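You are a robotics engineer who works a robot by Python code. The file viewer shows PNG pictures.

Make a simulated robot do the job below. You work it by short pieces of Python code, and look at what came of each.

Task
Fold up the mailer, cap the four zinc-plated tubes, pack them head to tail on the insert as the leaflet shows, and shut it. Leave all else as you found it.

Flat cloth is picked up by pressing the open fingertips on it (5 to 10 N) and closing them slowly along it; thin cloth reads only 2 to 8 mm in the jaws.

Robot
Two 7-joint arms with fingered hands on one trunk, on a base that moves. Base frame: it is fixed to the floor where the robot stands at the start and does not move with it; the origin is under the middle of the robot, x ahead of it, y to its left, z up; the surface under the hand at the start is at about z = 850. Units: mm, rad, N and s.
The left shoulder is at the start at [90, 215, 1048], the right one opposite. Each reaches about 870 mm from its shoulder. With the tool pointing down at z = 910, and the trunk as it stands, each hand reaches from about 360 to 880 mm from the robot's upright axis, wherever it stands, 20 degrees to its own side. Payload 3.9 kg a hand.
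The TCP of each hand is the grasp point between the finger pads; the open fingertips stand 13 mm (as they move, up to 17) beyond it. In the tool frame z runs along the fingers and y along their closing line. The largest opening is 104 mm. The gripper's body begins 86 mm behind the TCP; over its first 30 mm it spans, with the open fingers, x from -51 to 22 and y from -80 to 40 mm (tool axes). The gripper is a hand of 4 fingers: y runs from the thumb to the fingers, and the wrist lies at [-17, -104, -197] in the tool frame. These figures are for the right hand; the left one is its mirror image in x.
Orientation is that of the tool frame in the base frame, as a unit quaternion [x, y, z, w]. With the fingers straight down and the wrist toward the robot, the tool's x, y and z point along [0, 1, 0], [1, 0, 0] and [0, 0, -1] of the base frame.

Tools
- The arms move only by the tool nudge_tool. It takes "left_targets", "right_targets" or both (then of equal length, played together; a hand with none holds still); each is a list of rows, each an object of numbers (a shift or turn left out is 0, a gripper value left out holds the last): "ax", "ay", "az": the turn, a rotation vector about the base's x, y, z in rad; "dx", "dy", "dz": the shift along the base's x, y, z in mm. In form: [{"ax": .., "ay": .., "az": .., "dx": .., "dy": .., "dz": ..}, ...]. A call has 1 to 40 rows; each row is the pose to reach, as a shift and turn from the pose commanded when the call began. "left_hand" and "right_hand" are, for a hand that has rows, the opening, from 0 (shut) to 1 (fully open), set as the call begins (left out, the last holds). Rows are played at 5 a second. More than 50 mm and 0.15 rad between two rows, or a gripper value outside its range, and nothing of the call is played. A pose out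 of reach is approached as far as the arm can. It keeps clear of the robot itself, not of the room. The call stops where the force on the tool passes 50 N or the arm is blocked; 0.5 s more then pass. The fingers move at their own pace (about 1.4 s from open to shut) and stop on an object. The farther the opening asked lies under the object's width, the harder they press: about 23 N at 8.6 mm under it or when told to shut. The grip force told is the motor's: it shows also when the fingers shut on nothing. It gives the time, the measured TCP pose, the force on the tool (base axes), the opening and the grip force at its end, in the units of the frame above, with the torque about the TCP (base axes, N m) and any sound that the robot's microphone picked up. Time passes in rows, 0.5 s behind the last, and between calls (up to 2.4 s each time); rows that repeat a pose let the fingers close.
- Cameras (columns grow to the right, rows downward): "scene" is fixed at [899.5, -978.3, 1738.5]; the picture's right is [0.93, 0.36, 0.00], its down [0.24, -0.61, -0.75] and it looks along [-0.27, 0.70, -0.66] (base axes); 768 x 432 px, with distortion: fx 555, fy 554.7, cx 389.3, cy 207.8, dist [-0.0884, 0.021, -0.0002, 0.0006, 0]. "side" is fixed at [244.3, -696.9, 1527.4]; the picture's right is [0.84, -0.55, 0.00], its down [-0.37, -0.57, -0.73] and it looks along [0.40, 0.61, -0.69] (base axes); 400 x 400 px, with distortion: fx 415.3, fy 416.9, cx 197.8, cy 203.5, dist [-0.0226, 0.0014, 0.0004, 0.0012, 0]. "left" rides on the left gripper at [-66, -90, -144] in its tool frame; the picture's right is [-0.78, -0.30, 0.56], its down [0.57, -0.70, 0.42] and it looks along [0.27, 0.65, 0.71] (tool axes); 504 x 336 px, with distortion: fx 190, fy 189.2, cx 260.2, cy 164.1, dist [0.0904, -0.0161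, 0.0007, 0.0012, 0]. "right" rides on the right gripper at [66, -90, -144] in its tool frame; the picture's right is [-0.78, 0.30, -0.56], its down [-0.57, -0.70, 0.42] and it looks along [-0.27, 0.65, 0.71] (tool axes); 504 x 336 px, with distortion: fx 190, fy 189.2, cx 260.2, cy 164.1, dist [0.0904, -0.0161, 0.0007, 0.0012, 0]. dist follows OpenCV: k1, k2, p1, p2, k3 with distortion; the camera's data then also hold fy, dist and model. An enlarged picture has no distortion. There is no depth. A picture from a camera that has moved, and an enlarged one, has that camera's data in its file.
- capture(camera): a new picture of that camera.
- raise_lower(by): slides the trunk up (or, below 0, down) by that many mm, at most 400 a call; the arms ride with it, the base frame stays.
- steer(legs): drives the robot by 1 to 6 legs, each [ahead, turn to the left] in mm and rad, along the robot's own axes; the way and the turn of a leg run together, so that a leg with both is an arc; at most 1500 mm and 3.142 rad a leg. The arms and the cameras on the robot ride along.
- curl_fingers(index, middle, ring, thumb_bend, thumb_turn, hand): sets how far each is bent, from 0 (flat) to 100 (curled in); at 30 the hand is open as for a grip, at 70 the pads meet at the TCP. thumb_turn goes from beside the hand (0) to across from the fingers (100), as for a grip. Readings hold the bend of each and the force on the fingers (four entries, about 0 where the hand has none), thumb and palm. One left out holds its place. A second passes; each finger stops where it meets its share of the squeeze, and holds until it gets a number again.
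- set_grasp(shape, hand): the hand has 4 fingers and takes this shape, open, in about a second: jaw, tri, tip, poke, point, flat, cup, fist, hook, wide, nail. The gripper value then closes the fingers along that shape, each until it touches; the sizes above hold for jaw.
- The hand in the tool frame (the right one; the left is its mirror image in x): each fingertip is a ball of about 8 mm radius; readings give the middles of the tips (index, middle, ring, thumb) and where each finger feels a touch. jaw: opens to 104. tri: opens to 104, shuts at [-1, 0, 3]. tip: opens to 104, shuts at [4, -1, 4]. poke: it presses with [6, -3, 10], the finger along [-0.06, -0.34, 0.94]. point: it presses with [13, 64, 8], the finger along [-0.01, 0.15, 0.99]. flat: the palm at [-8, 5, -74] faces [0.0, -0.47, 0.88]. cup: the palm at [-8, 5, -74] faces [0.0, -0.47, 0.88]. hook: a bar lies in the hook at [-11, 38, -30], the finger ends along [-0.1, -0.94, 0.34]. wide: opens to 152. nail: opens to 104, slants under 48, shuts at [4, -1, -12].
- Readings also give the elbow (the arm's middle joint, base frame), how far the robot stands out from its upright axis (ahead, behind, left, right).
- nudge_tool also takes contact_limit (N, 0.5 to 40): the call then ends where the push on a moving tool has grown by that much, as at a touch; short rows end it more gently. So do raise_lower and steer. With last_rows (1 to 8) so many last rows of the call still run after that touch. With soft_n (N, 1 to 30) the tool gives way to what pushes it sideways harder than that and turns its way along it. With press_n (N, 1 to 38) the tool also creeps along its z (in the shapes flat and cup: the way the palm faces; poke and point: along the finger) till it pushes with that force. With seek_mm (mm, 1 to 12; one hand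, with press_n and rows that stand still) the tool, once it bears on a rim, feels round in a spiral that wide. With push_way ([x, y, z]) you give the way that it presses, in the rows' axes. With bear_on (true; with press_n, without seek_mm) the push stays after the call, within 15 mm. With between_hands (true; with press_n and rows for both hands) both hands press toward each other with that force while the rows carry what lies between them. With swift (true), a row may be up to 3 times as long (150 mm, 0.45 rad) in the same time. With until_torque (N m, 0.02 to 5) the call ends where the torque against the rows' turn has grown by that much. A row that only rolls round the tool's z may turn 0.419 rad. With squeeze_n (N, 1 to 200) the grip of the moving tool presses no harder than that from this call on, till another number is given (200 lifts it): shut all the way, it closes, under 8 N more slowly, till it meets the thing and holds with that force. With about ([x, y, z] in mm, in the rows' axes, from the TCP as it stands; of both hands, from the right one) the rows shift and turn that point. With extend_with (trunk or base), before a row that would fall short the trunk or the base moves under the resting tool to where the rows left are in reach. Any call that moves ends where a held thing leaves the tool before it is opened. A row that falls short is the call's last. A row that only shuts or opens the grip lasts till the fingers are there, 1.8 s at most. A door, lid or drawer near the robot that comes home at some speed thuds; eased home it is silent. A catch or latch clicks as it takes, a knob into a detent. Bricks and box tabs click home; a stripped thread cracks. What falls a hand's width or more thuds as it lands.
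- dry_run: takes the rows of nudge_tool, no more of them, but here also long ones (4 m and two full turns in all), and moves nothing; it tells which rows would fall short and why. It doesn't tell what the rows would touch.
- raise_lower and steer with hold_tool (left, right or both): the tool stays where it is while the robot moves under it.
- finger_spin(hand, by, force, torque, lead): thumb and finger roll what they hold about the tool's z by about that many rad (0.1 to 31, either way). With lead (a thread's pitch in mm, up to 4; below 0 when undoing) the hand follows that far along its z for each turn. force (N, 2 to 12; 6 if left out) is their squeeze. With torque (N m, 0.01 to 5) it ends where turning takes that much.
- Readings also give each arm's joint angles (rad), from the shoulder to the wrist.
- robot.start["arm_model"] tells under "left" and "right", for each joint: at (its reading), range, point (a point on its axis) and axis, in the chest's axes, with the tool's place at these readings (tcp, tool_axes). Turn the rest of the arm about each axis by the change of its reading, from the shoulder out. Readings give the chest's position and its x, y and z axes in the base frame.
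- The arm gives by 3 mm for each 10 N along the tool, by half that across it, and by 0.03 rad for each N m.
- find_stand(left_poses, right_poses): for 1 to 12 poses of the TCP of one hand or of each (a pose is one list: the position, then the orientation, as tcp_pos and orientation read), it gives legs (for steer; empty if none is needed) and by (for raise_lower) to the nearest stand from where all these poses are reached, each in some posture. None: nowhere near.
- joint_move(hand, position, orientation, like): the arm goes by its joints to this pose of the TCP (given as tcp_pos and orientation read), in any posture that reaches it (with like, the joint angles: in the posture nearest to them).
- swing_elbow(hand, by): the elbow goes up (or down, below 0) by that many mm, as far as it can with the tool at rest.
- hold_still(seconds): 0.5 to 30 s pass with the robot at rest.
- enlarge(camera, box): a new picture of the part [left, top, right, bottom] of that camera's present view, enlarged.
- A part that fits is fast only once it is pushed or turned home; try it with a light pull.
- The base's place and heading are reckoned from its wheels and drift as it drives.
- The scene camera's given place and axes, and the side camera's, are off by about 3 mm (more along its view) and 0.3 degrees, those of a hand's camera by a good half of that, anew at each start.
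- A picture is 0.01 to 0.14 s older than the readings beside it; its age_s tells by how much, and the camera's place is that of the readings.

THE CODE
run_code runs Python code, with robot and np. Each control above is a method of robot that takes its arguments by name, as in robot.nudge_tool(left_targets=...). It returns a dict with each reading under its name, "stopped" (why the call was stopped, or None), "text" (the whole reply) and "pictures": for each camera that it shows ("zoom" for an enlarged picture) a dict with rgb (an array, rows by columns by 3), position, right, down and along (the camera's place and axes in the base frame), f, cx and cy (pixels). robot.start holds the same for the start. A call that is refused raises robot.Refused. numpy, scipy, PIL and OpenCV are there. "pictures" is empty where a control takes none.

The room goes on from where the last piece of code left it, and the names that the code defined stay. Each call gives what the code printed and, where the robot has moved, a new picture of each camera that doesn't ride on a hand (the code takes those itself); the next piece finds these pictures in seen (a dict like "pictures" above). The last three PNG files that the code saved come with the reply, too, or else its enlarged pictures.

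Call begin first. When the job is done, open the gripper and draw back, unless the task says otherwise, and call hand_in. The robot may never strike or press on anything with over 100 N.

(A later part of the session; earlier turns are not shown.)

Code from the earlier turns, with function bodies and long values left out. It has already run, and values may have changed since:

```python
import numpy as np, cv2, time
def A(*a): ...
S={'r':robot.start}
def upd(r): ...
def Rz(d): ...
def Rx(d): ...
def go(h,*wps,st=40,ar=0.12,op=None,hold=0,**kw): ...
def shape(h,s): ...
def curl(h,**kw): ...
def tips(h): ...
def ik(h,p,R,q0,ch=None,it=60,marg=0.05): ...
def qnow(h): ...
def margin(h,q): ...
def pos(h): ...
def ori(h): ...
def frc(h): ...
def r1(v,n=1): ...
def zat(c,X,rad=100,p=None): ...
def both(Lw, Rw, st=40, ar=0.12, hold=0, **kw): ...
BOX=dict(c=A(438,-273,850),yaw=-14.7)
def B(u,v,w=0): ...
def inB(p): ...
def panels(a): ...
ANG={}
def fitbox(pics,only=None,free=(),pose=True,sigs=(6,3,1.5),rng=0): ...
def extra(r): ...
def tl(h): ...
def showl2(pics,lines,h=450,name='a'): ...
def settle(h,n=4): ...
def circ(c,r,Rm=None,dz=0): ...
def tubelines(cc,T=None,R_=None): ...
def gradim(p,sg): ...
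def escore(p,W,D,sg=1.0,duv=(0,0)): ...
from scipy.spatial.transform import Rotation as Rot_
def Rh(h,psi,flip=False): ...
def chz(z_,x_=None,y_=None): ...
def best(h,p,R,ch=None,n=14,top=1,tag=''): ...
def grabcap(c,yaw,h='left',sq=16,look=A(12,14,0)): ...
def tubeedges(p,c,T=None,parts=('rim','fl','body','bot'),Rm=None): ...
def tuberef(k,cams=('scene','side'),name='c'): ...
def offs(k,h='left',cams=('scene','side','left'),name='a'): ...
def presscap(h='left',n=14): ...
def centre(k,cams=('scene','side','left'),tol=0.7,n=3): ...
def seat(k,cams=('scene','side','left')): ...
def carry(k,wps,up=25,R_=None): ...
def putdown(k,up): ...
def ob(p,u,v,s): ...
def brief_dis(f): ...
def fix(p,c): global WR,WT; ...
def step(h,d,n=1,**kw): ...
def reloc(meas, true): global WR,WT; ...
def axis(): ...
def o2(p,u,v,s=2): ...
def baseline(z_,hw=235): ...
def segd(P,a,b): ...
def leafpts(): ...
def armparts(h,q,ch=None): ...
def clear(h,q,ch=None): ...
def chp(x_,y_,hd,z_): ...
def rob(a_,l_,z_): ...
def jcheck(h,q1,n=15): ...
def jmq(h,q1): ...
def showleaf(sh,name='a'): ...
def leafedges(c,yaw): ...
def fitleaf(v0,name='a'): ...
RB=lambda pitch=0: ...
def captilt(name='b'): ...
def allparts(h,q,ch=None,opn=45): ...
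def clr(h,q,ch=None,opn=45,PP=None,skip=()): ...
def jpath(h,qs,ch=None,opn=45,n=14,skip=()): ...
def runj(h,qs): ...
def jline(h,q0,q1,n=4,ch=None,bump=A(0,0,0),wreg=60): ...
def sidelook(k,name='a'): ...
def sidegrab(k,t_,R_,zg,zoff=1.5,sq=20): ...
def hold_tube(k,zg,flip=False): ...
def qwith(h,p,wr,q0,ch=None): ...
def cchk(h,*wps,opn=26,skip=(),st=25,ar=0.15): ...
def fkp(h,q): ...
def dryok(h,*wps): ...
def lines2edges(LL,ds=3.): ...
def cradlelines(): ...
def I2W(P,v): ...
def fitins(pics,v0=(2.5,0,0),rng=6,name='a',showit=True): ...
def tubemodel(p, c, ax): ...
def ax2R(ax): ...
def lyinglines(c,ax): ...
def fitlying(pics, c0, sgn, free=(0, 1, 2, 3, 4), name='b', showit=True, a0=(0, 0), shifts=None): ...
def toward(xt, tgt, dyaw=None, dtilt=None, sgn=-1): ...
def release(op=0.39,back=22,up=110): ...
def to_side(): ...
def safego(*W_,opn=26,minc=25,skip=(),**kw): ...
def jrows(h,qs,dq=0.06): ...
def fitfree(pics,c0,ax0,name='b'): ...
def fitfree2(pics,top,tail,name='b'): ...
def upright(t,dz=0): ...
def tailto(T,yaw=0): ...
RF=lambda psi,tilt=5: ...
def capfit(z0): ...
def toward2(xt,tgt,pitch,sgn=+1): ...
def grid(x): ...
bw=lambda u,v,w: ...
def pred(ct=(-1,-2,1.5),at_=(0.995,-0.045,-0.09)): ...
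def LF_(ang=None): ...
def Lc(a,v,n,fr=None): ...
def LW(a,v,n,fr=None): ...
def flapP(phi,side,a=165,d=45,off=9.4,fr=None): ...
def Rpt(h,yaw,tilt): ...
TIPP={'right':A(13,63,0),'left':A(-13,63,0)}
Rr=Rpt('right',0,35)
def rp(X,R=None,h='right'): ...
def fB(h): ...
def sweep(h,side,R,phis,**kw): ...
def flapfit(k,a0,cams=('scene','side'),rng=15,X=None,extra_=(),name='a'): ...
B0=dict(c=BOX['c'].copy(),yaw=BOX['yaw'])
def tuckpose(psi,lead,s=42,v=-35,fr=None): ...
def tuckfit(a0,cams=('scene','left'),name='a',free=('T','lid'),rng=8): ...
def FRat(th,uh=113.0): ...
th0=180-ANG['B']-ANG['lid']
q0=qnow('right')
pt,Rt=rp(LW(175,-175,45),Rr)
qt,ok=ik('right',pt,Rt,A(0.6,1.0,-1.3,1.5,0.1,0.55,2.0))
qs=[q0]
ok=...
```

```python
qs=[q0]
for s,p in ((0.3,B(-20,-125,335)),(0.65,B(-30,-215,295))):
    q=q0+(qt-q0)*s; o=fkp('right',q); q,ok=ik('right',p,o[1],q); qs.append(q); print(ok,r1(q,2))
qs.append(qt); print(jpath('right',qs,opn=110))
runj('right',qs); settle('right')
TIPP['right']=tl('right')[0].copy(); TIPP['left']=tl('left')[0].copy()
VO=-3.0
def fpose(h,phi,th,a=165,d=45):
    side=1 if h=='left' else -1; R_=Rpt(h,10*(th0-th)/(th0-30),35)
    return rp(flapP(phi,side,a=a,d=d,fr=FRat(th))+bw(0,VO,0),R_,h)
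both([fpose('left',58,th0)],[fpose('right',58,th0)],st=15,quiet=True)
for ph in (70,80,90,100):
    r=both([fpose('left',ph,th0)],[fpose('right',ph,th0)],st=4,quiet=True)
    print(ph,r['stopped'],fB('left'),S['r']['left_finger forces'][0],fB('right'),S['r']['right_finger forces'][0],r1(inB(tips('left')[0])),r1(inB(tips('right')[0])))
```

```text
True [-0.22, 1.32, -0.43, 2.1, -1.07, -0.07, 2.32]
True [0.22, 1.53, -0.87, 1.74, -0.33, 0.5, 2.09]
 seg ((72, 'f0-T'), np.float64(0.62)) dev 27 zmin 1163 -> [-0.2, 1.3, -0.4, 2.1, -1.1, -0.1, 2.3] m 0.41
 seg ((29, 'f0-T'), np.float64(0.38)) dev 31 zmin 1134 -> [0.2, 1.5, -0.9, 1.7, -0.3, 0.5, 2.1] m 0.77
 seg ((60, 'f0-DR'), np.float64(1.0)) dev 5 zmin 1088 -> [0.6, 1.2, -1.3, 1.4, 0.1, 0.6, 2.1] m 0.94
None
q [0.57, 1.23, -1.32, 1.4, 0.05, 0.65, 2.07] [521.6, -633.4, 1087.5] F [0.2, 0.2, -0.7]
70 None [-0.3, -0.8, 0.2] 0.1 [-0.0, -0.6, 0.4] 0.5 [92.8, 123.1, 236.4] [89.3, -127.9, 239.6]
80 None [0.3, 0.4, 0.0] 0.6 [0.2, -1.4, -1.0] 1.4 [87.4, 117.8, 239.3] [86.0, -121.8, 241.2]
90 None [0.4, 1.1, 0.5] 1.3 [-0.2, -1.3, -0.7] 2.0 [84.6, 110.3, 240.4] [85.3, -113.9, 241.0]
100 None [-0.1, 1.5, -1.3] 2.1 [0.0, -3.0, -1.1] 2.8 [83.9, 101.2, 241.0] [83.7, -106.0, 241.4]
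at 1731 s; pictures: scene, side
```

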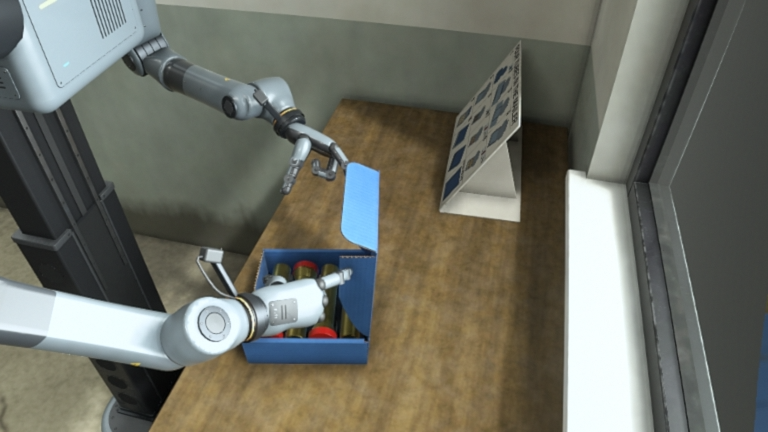

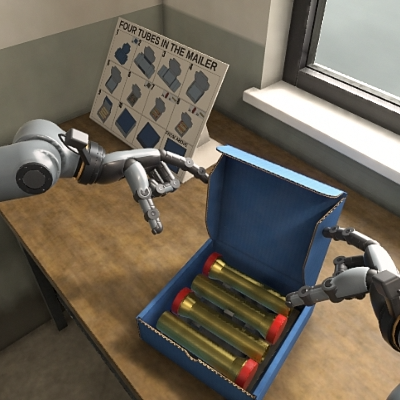

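```python
PH={'left':107,'right':101}
def lidto(ths):
    r=both([fpose('left',PH['left'],t) for t in ths],[fpose('right',PH['right'],t) for t in ths],st=6,quiet=True)
    print(ths[-1],r['stopped'],fB('left'),S['r']['left_finger forces'][:5],fB('right'),S['r']['right_finger forces'][:5],extra(S['r'])); return r
def lidfit(th,free=('lid','DR','DL','T'),cams=('scene','side'),rad=170,X=None,name='a',h=450,rng=4):
    ANG['lid']=180-ANG['B']-th; X=B(20,0,130) if X is None else X; pics=[zat(c,X,rad) for c in cams]
    fitbox(pics[:2],only=('T','lid','DR','DL'),free=('lid',),pose=False,rng=rng*2,sigs=(4,2))
    for f in free[1:]: fitbox(pics,only=(f,),free=(f,),pose=False,rng=rng,sigs=(3,1.5))
    PN=panels(ANG); showl2(pics,[np.array([B(*p) for p in np.vstack([PN[k_],PN[k_][:1]])]) for k_ in ('T','lid','DR','DL')],h=h,name=name); print('theta',round(180-ANG['B']-ANG['lid'],1)); return pics
lidto([th0]); lidto([90,85,80]); lidto([75,70])
ANG['DR']=97; ANG['DL']=97
pics=lidfit(70,h=600)
```

```text
96.23337480116317 None [0.2, 2.6, 0.0] [2.6, 0.1, 0.0, 0.0, 0.1] [0.0, -3.6, 0.9] [2.7, 0.0, 0.0, 0.1, 0.0] {'stops so far': 1}
80 None [-0.4, 0.0, 0.7] [0.0, 0.0, 0.0, 0.0, 0.1] [0.4, 0.2, 0.1] [0.1, 0.0, 0.0, 0.0, 0.0] {'stops so far': 1}
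70 None [-0.4, -0.3, 0.4] [0.0, 0.0, 0.1, 0.1, 0.0] [0.5, -0.1, -0.7] [0.1, 0.0, 0.0, 0.0, 0.0] {'stops so far': 1}
box [453.7, -461.4] 14.32 {'lid': 14.0} score 0.544
box [453.7, -461.4] 14.32 {'DR': 98.9} score 0.528
box [453.7, -461.4] 14.32 {'DL': 106.8} score 0.512
box [453.7, -461.4] 14.32 {'T': 79.7} score 0.497
theta 79.3
at 1736 s; pictures: scene, side, a.png
```

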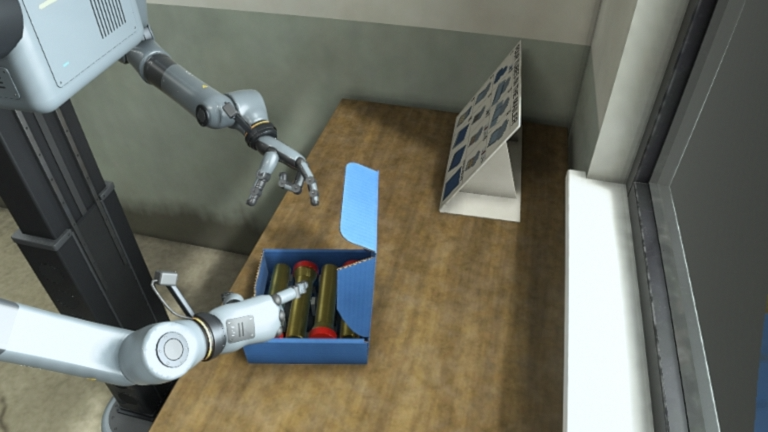

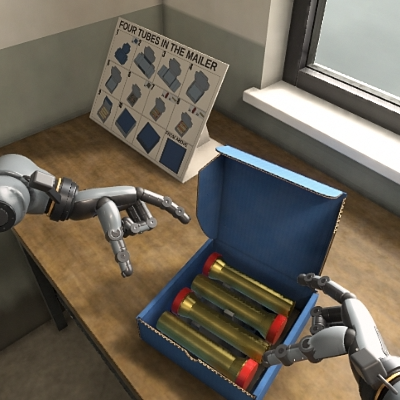

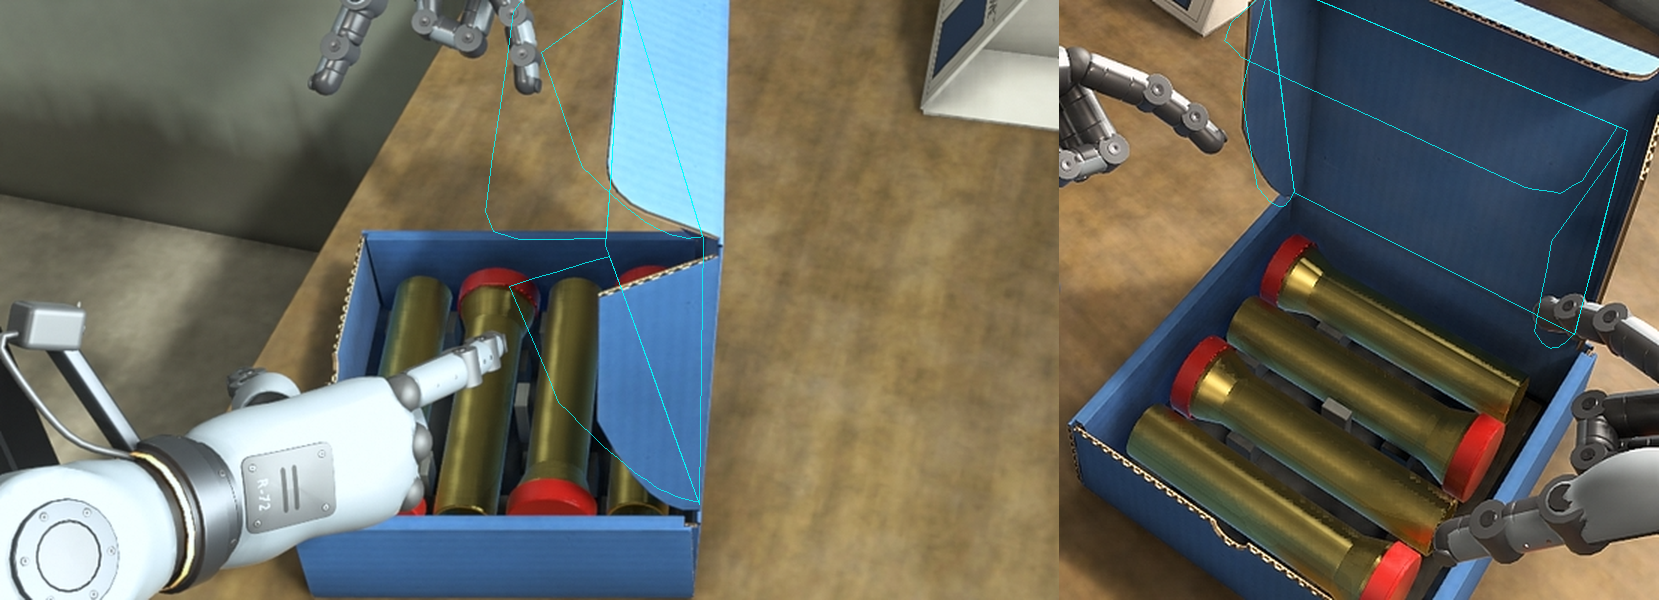

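```python
Pl=(pos('left')+bw(0,85,25),ori('left')); Pr=(pos('right')+bw(0,-85,25),ori('right'))
both([Pl],[Pr],st=20,quiet=True)
ANG.update(DR=76,DL=76,T=71); pics=lidfit(95,X=B(70,0,180),rad=200,h=600,rng=3); th0=180-ANG['B']-ANG['lid']
for h in ('left','right'): curl(h,middle=64,thumb_bend=45)
TL={h:tl(h).copy() for h in ('left','right')}
def cpose(h,th,vm,a=160,n=-9.4,lag=None):
    side=1 if h=='left' else -1; lag=np.interp(th,[30,96],[28,-4]) if lag is None else lag
    R_=Rot_.from_rotvec(bw(0,1,0)*np.radians(-(90-th-lag)))*Rpt(h,5,50)
    dv=Rz(-BOX['yaw']).apply(R_.apply(TL[h][1]-TL[h][0]))[1]
    return LW(a,side*vm-dv+VO,n,FRat(th))-R_.apply(TL[h][0]),R_
def lidco(X,th):
    H,e,nn=FRat(th); d=inB(X)-H; return A(d@e,d[1],d@nn)
for h in ('left','right'):
    q_=qnow(h)
    for th in (95,80,65,50,40,30):
        p,R_=cpose(h,th,110); q_,ok=ik(h,p,R_,q_)
        print(h,th,ok,round(margin(h,q_).min(),2),r1(q_,1),[r1(lidco(p+R_.apply(t),th),0) for t in TL[h][[0,1,3]]],'wrist',r1(p+R_.apply([17 if h=='left' else -17,-104,-197]),0))
```

```text
box [453.7, -461.4] 14.32 {'lid': -1.5} score 1.486
box [453.7, -461.4] 14.32 {'DR': 78.9} score 1.483
box [453.7, -461.4] 14.32 {'DL': 82.9} score 1.007
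box [453.7, -461.4] 14.32 {'T': 71.6} score 1.906
theta 94.8
[[-13.0, 63.1, 0.5], [10.7, -3.8, -39.4], [29.8, -10.1, -61.0], [0.0, -41.9, 2.9]] [29.0, 90.0, 100.0, 50.0, 99.0] [0.1, 0.0, 0.0, 0.0, 0.0, 0.0]
[[12.7, 63.7, 0.1], [-11.9, 0.3, -30.1], [-30.1, -10.2, -61.2], [0.5, -41.1, 3.5]] [29.0, 84.0, 99.0, 46.0, 99.0] [0.0, 0.0, 0.0, 0.1, 0.0, 0.1]
left 95 True 0.58 [-0.1, 0.3, -0.5, 1.9, 0.2, -0.8, 1.0] [[160.0, 68.0, -9.0], [160.0, 107.0, 48.0], [144.0, 85.0, 93.0]] wrist [383.0, -240.0, 1215.0]
left 80 True 0.53 [-0.2, 0.2, -0.6, 2.0, 0.0, -0.7, 0.9] [[160.0, 68.0, -9.0], [167.0, 107.0, 48.0], [157.0, 85.0, 94.0]] wrist [326.0, -255.0, 1194.0]
left 65 True 0.55 [-0.4, 0.2, -0.6, 2.0, -0.2, -0.4, 0.9] [[160.0, 68.0, -9.0], [174.0, 107.0, 46.0], [170.0, 85.0, 94.0]] wrist [273.0, -268.0, 1160.0]
left 50 True 0.46 [-0.6, 0.1, -0.6, 1.8, -0.4, -0.1, 0.8] [[160.0, 68.0, -9.0], [181.0, 107.0, 44.0], [183.0, 85.0, 92.0]] wrist [228.0, -280.0, 1115.0]
left 40 True 0.37 [-0.7, -0.0, -0.6, 1.7, -0.5, 0.1, 0.8] [[160.0, 68.0, -9.0], [186.0, 107.0, 42.0], [191.0, 85.0, 89.0]] wrist [203.0, -286.0, 1079.0]
left 30 True 0.28 [-0.7, -0.1, -0.5, 1.6, -0.5, 0.3, 0.7] [[160.0, 68.0, -9.0], [190.0, 107.0, 40.0], [200.0, 85.0, 86.0]] wrist [182.0, -291.0, 1039.0]
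right 95 True 0.71 [0.9, 1.1, -1.6, 1.5, -0.2, 0.3, 2.3] [[160.0, -69.0, -9.0], [164.0, -113.0, 51.0], [143.0, -86.0, 94.0]] wrist [497.0, -691.0, 1214.0]
right 80 True 0.89 [0.6, 1.2, -1.3, 1.6, -0.2, 0.2, 2.0] [[160.0, -69.0, -9.0], [171.0, -113.0, 50.0], [156.0, -86.0, 95.0]] wrist [441.0, -705.0, 1194.0]
right 65 True 0.83 [0.2, 1.1, -1.0, 1.7, -0.2, 0.2, 1.7] [[160.0, -69.0, -9.0], [179.0, -113.0, 48.0], [170.0, -86.0, 94.0]] wrist [388.0, -719.0, 1160.0]
right 50 True 0.87 [-0.1, 0.9, -0.8, 1.6, -0.2, 0.3, 1.5] [[160.0, -69.0, -9.0], [186.0, -113.0, 45.0], [183.0, -86.0, 92.0]] wrist [342.0, -730.0, 1114.0]
right 40 True 0.96 [-0.2, 0.8, -0.7, 1.6, -0.3, 0.5, 1.3] [[160.0, -69.0, -9.0], [190.0, -113.0, 43.0], [191.0, -86.0, 90.0]] wrist [317.0, -737.0, 1078.0]
right 30 True 0.96 [-0.2, 0.7, -0.7, 1.4, -0.2, 0.6, 1.1] [[160.0, -69.0, -9.0], [195.0, -113.0, 40.0], [199.0, -86.0, 87.0]] wrist [297.0, -742.0, 1038.0]
at 1740 s; pictures: scene, side, a.png
```

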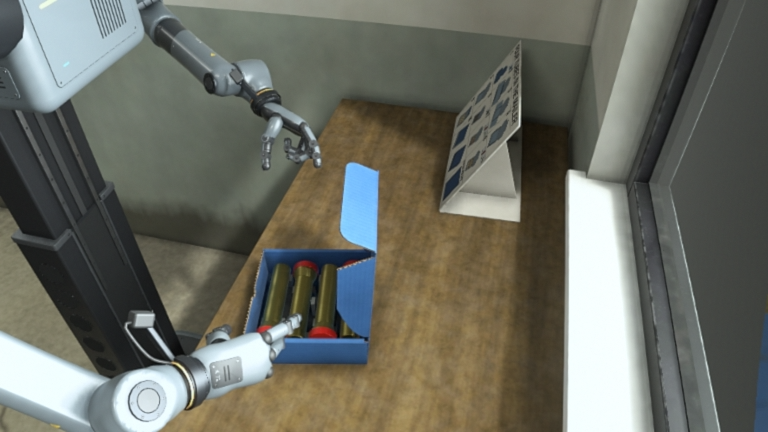

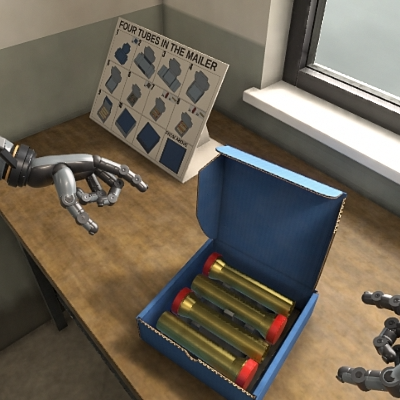

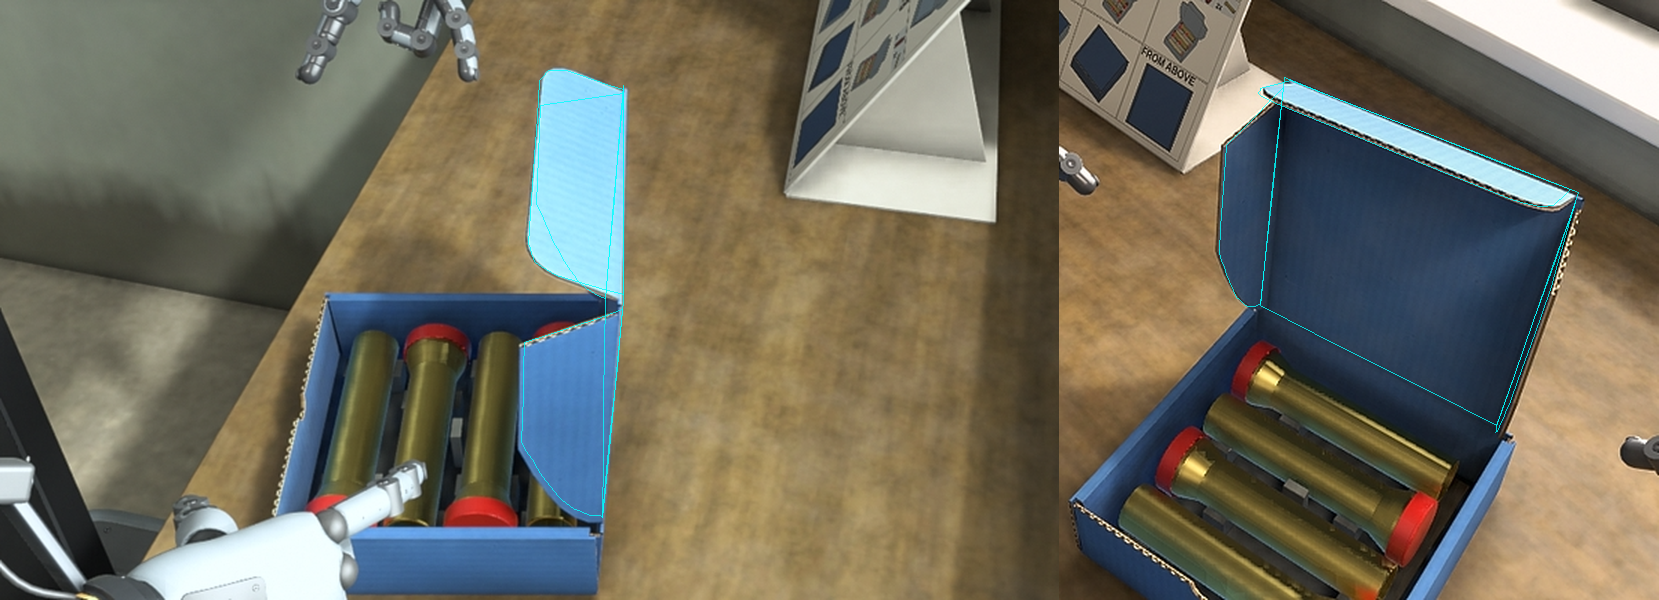

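```python
r=robot.hold_still(seconds=1.5); upd(r)
for h in ('left','right'): curl(h,middle=64,thumb_bend=45)
TL={h:tl(h).copy() for h in ('left','right')}
for h in ('left','right'):
    q_=qnow(h)
    for th in (95,65,40):
        p,R_=cpose(h,th,110,a=150); q_,ok=ik(h,p,R_,q_)
        print(h,th,ok,round(margin(h,q_).min(),2),r1(q_,1),[r1(lidco(p+R_.apply(t),th),0) for t in TL[h][[0,1,3]]])
```

```text
[[-13.0, 63.1, 0.5], [11.0, 9.1, -3.9], [29.8, -10.1, -61.0], [-0.2, -41.1, 2.9]] [29.0, 72.0, 100.0, 45.0, 99.0] [0.1, 0.0, 0.0, 0.1, 0.0, 0.0]
[[12.7, 63.7, 0.1], [-11.0, 16.5, 3.6], [-30.1, -10.2, -61.2], [0.5, -41.1, 3.5]] [29.0, 64.0, 99.0, 44.0, 99.0] [0.0, 0.0, 0.0, 0.0, 0.0, 0.1]
left 95 True 0.58 [-0.1, 0.3, -0.5, 1.9, 0.3, -0.8, 0.9] [[150.0, 87.0, -9.0], [129.0, 107.0, 35.0], [134.0, 104.0, 93.0]]
left 65 True 0.56 [-0.4, 0.2, -0.6, 2.0, -0.1, -0.4, 0.9] [[150.0, 87.0, -9.0], [141.0, 107.0, 39.0], [160.0, 104.0, 94.0]]
left 40 True 0.42 [-0.6, 0.0, -0.5, 1.7, -0.4, 0.1, 0.7] [[150.0, 87.0, -9.0], [151.0, 107.0, 40.0], [181.0, 104.0, 89.0]]
right 95 True 0.75 [0.8, 1.1, -1.5, 1.4, -0.2, 0.4, 2.2] [[150.0, -93.0, -9.0], [129.0, -113.0, 35.0], [133.0, -109.0, 94.0]]
right 65 True 0.9 [0.2, 1.1, -1.0, 1.6, -0.2, 0.3, 1.7] [[150.0, -93.0, -9.0], [141.0, -113.0, 39.0], [160.0, -109.0, 94.0]]
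right 40 True 1.02 [-0.1, 0.9, -0.7, 1.5, -0.2, 0.5, 1.3] [[150.0, -93.0, -9.0], [151.0, -113.0, 40.0], [181.0, -109.0, 90.0]]
at 1744 s; pictures: scene, side
```

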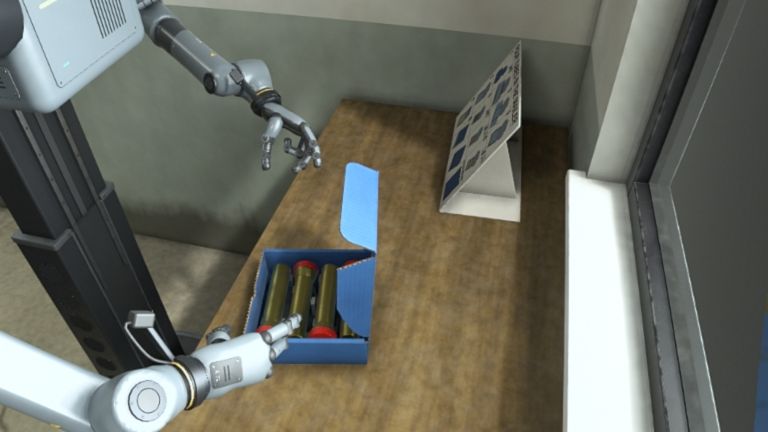

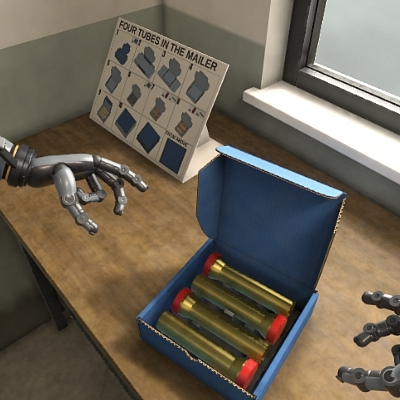

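```python
def cmove(ths,vm,n=-9.4,st=6,**kw):
    vl,vr=vm if isinstance(vm,tuple) else (vm,vm)
    r=both([cpose('left',t,vl,a=165,n=n) for t in ths],[cpose('right',t,vr,a=165,n=n) for t in ths],st=st,quiet=True,**kw)
    print(ths[-1],vm,r['stopped'],'L',fB('left'),S['r']['left_finger forces'][:5],'R',fB('right'),S['r']['right_finger forces'][:5],{k:v for k,v in extra(S['r']).items() if k!='stops so far'}); return r
for h in ('left','right'): cchk(h,cpose(h,th0,175,a=165,n=-20),opn=110); print(dryok(h,cpose(h,th0,175,a=165,n=-20),cpose(h,th0,110,a=165),cpose(h,60,110,a=165),cpose(h,35,110,a=165)))
cmove([th0],175,n=-20,st=25)
cmove([th0],128,n=-17,st=8)
for vm in (120,115,111): cmove([th0],vm,n=-12,st=3)
X=LW(165,0,20); showl2([zat('scene',X,170),zat('side',X,170)],[circ(t__,8,Rx(50)) for h in ('left','right') for t__ in tips(h)[:2]],h=600,name='a')
```

```text
cchk ok (47, 'f0-DL') jm 0.27 q [-0.1, 0.6, -0.4, 2.0, 0.5, -0.7, 1.0]
every row is in reach
True
cchk ok (54, 'f0-DR') jm 0.76 q [0.8, 1.1, -1.5, 1.2, -0.2, 0.6, 2.2]
every row is in reach
True
94.78125 175 None L [0.2, 0.3, 0.3] [0.0, 0.1, 0.0, 0.1, 0.0] R [0.3, -0.2, 0.3] [0.0, 0.0, 0.0, 0.0, 0.0] {}
94.78125 128 None L [0.0, 0.3, 0.4] [0.0, 0.1, 0.0, 0.1, 0.0] R [0.3, -0.1, 0.8] [0.1, 0.1, 0.1, 0.1, 0.0] {}
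94.78125 120 None L [-0.9, -0.9, 0.0] [0.0, 0.1, 0.0, 0.1, 0.0] R [0.4, 0.2, -0.6] [0.0, 0.1, 0.0, 0.0, 0.1] {}
94.78125 115 None L [-0.1, 0.8, 0.5] [0.3, 0.9, 0.0, 0.0, 0.0] R [0.4, -1.5, -0.5] [0.3, 1.4, 0.0, 0.0, 0.0] {}
94.78125 111 None L [0.4, 2.1, -0.7] [0.2, 0.9, 0.0, 0.0, 0.0] R [-0.8, -1.7, 1.1] [0.0, 1.9, 0.0, 0.1, 0.0] {}
at 1751 s; pictures: scene, side, a.png
```

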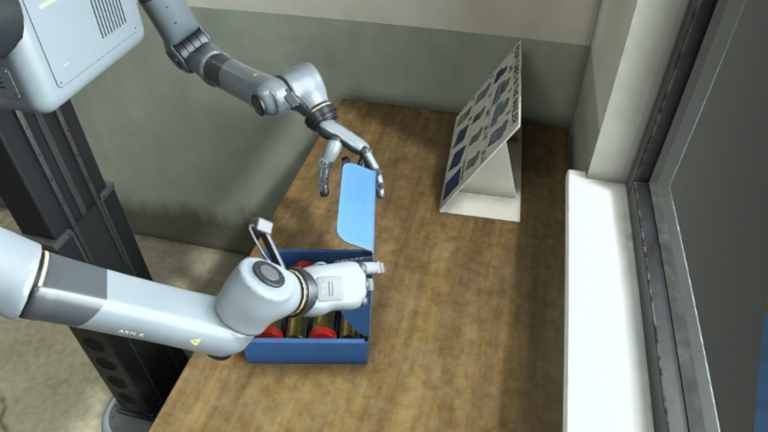

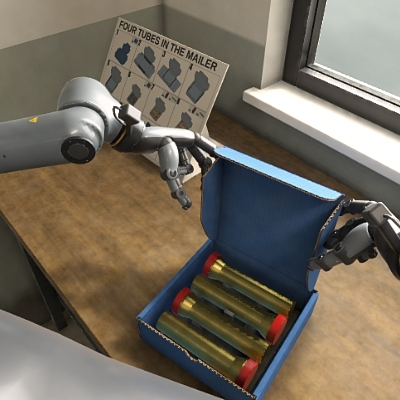

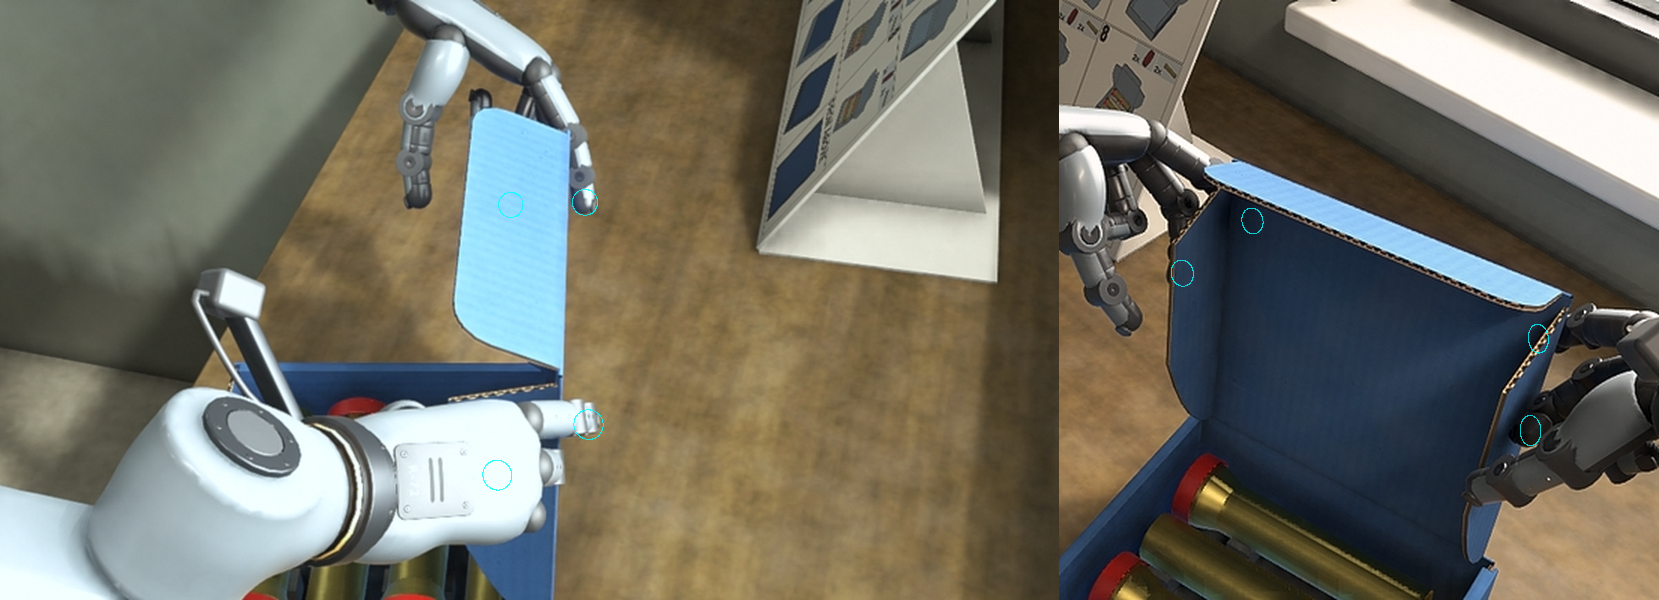

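```python
VM=(106.5,108.5)
cmove([th0],VM,st=3)
cmove([90,85,80],VM); cmove([75,70],VM); cmove([66,62],VM)
ANG.update(DR=93,DL=93); pics=lidfit(62,X=B(40,0,130),rad=170,h=600,rng=4)
```

```text
94.78125 (106.5, 108.5) None L [-0.3, 1.9, 0.2] [0.1, 1.5, 0.1, 0.0, 0.0] R [0.2, -3.1, 0.1] [0.1, 2.2, 0.0, 0.0, 0.0] {}
80 (106.5, 108.5) None L [0.0, 1.5, -0.1] [0.0, 1.8, 0.1, 0.0, 0.1] R [-0.3, -1.6, 0.2] [0.0, 2.3, 0.0, 0.1, 0.1] {}
70 (106.5, 108.5) None L [0.5, 1.3, 0.3] [1.3, 1.1, 0.1, 0.1, 0.0] R [0.7, -0.3, -0.1] [0.1, 0.9, 0.1, 0.1, 0.1] {}
62 (106.5, 108.5) None L [0.5, 2.3, 0.5] [1.7, 1.0, 0.0, 0.0, 0.0] R [0.2, -0.9, -0.1] [0.1, 0.7, 0.0, 0.0, 0.0] {}
box [453.7, -461.4] 14.32 {'lid': 31.9} score 1.105
box [453.7, -461.4] 14.32 {'DR': 78.6} score 1.188
box [453.7, -461.4] 14.32 {'DL': 96.0} score 0.783
box [453.7, -461.4] 14.32 {'T': 63.6} score 1.62
theta 61.4
at 1757 s; pictures: scene, side, a.png
```

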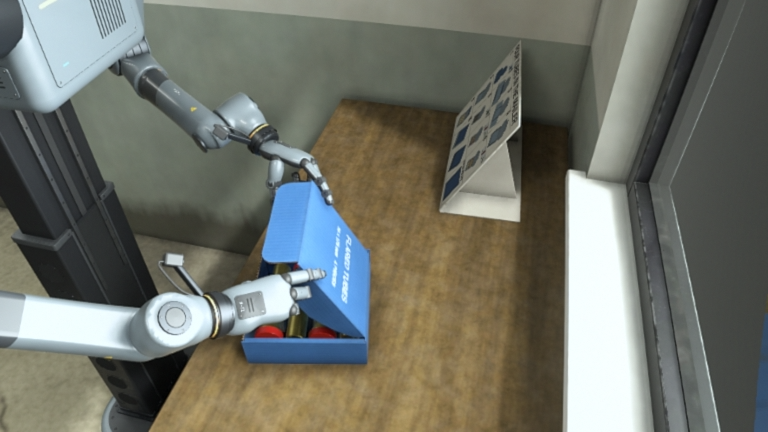

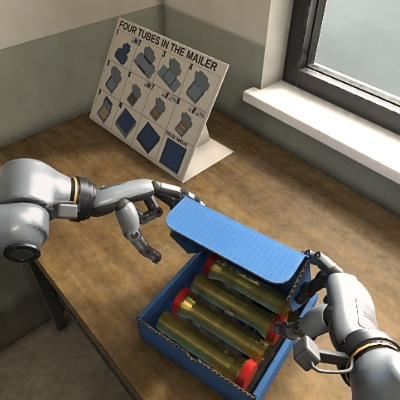

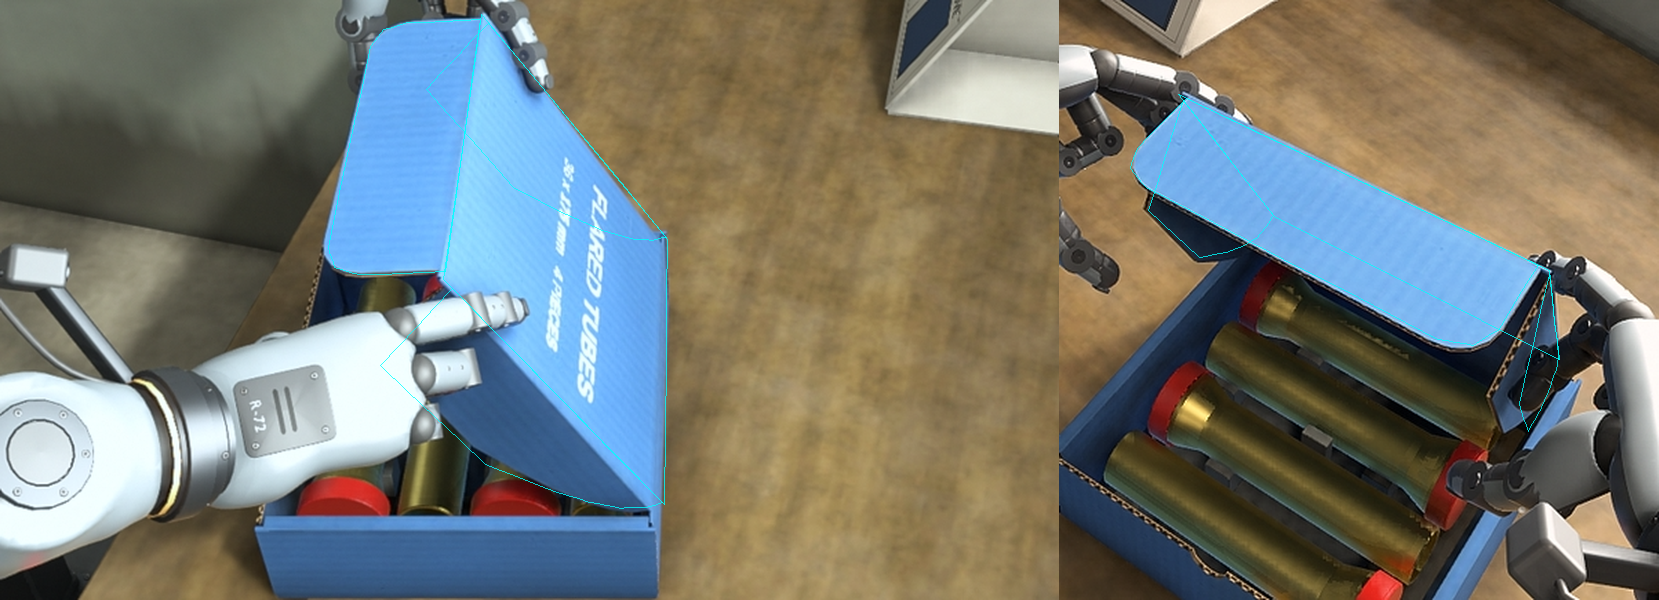

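```python
cmove([58,54],VM); cmove([50,46],VM); cmove([42],VM)
ANG.update(DR=92,DL=92,B=88.5); ANG['lid']=180-ANG['B']-42
pics=[zat('scene',B(20,-60,100),140),zat('side',B(0,0,100),170)]
fitbox(pics,only=('T','lid'),free=('lid','T','B'),pose=False,rng=0,sigs=(4,2,1.2))
showl2(pics,[],h=620,name='a')
showl2([zat('left',B(20,100,90),130),zat('right',B(20,-100,90),130)],[],h=600,name='b')
```

```text
54 (106.5, 108.5) None L [0.6, 0.5, 0.7] [1.0, 1.6, 0.0, 0.0, 0.1] R [1.0, -1.9, 0.7] [1.1, 1.3, 0.0, 0.0, 0.1] {}
46 (106.5, 108.5) None L [2.1, 1.3, 1.1] [1.1, 1.0, 0.1, 0.0, 0.0] R [-0.5, -0.8, -0.6] [0.3, 1.1, 0.0, 0.0, 0.0] {}
42 (106.5, 108.5) None L [1.2, 1.9, 0.5] [0.9, 1.0, 0.0, 0.0, 0.1] R [0.5, -1.3, -0.9] [0.4, 0.9, 0.1, 0.1, 0.1] {}
box [453.7, -461.4] 14.32 {'lid': 44.5, 'T': 65.5, 'B': 92.0} score 1.208
at 1761 s; pictures: scene, side, a.png, b.png
```

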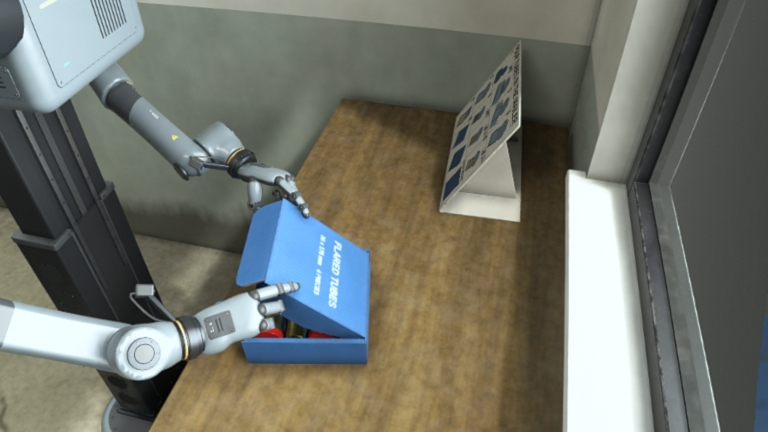

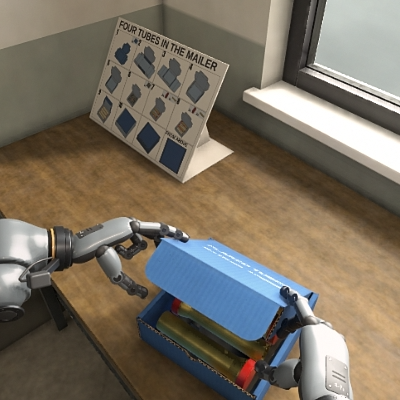

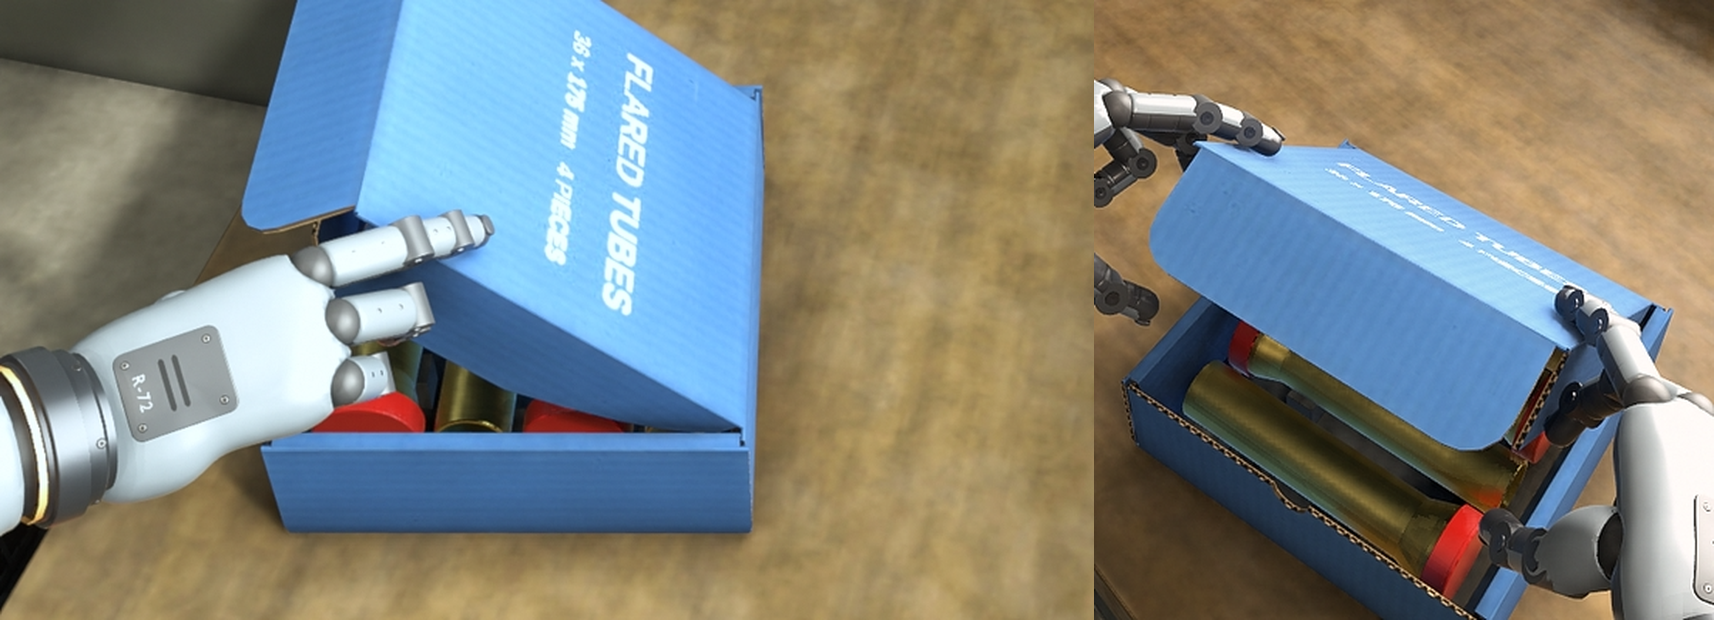

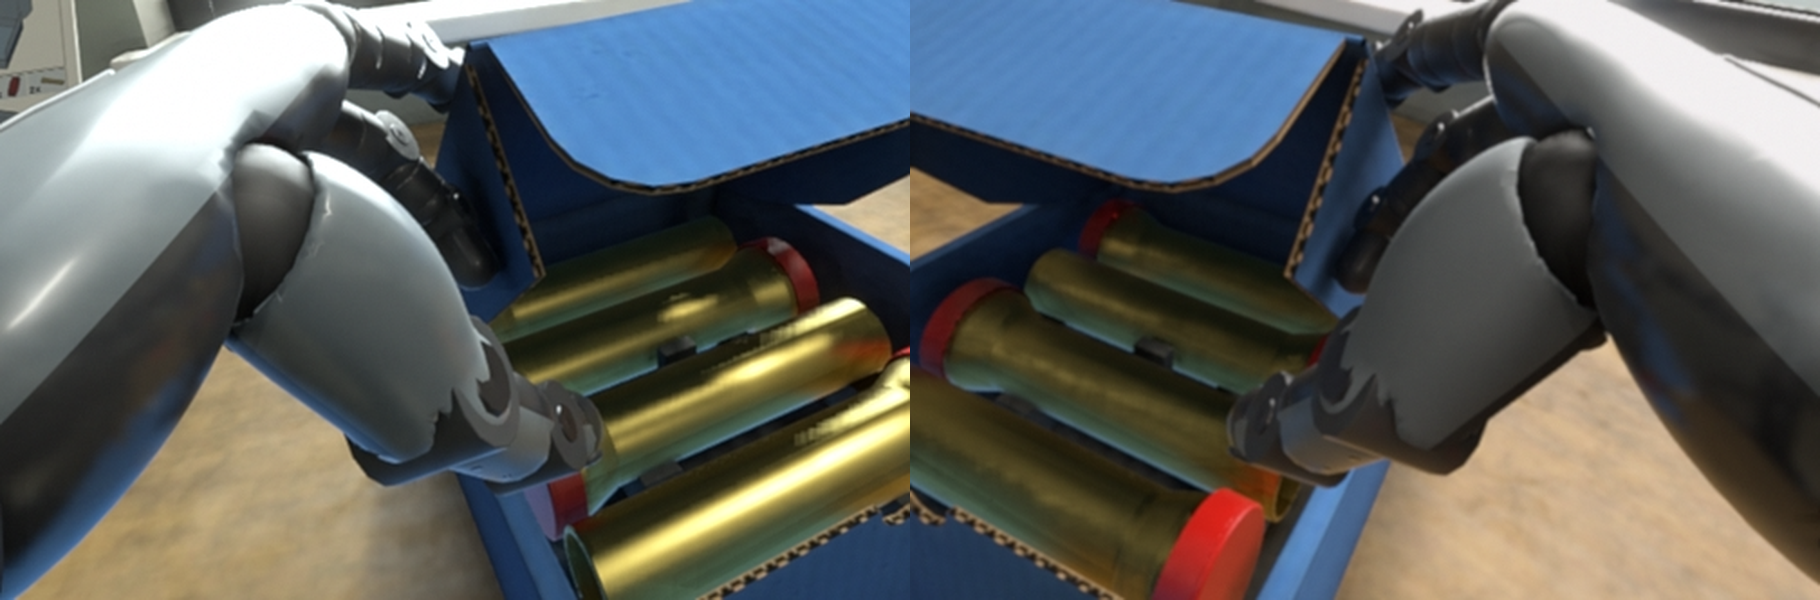

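```python
cmove([38,34],VM)
r=step('right',bw(0,-12,10),3); r=step('right',bw(-5,-60,35),4)
print(fB('left'),S['r']['left_finger forces'])
curl('right',middle=100,thumb_bend=30)
ANG['lid']=180-ANG['B']-35
pics=[zat('scene',B(0,0,100),170),zat('side',B(0,0,100),170)]
fitbox(pics,only=('base','SL','IL','SR','IR'),rng=2,sigs=(3,1.5)); print(BOX); BOX.update(c=B0['c'].copy(),yaw=B0['yaw'])
fitbox(pics,only=('T','lid'),free=('lid','T','B'),pose=False,rng=0,sigs=(4,2,1.2)); print(180-ANG['B']-ANG['lid'])
PN=panels(ANG); showl2(pics,[np.array([B(*p) for p in np.vstack([PN[k_],PN[k_][:1]])]) for k_ in ('T','lid','F','SR')],h=620,name='a')
print(r1(inB(tips('left')[0])),r1(lidco(tips('left')[0],34)))
```

```text
34 (106.5, 108.5) None L [0.5, 1.4, 0.2] [0.6, 1.2, 0.1, 0.0, 0.0] R [0.8, -2.8, 1.5] [0.9, 1.3, 0.1, 0.0, 0.0] {}
[-0.1, 2.0, 0.6] [1.0, 1.3, 0.0, 0.1, 0.1, 0.0]
[[13.1, 62.6, 0.5], [-11.4, -19.3, -20.9], [-30.1, -10.2, -61.2], [0.4, -60.0, 1.2]] [29.0, 84.0, 99.0, 36.0, 98.0] [0.0, 0.0, 0.0, 0.1, 0.0, 0.0]
box [452.4, -458.7] 13.46 {} score 0.826
{'c': array([ 452.4, -458.7,  850. ]), 'yaw': np.float64(13.464821344435663)}
box [453.7, -461.4] 14.32 {'lid': 53.4, 'T': 64.2, 'B': 91.5} score 1.439
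35.154773753269964
[-19.7, 84.8, 170.5] [166.2, 84.8, -9.1]
at 1767 s; pictures: scene, side, a.png
```

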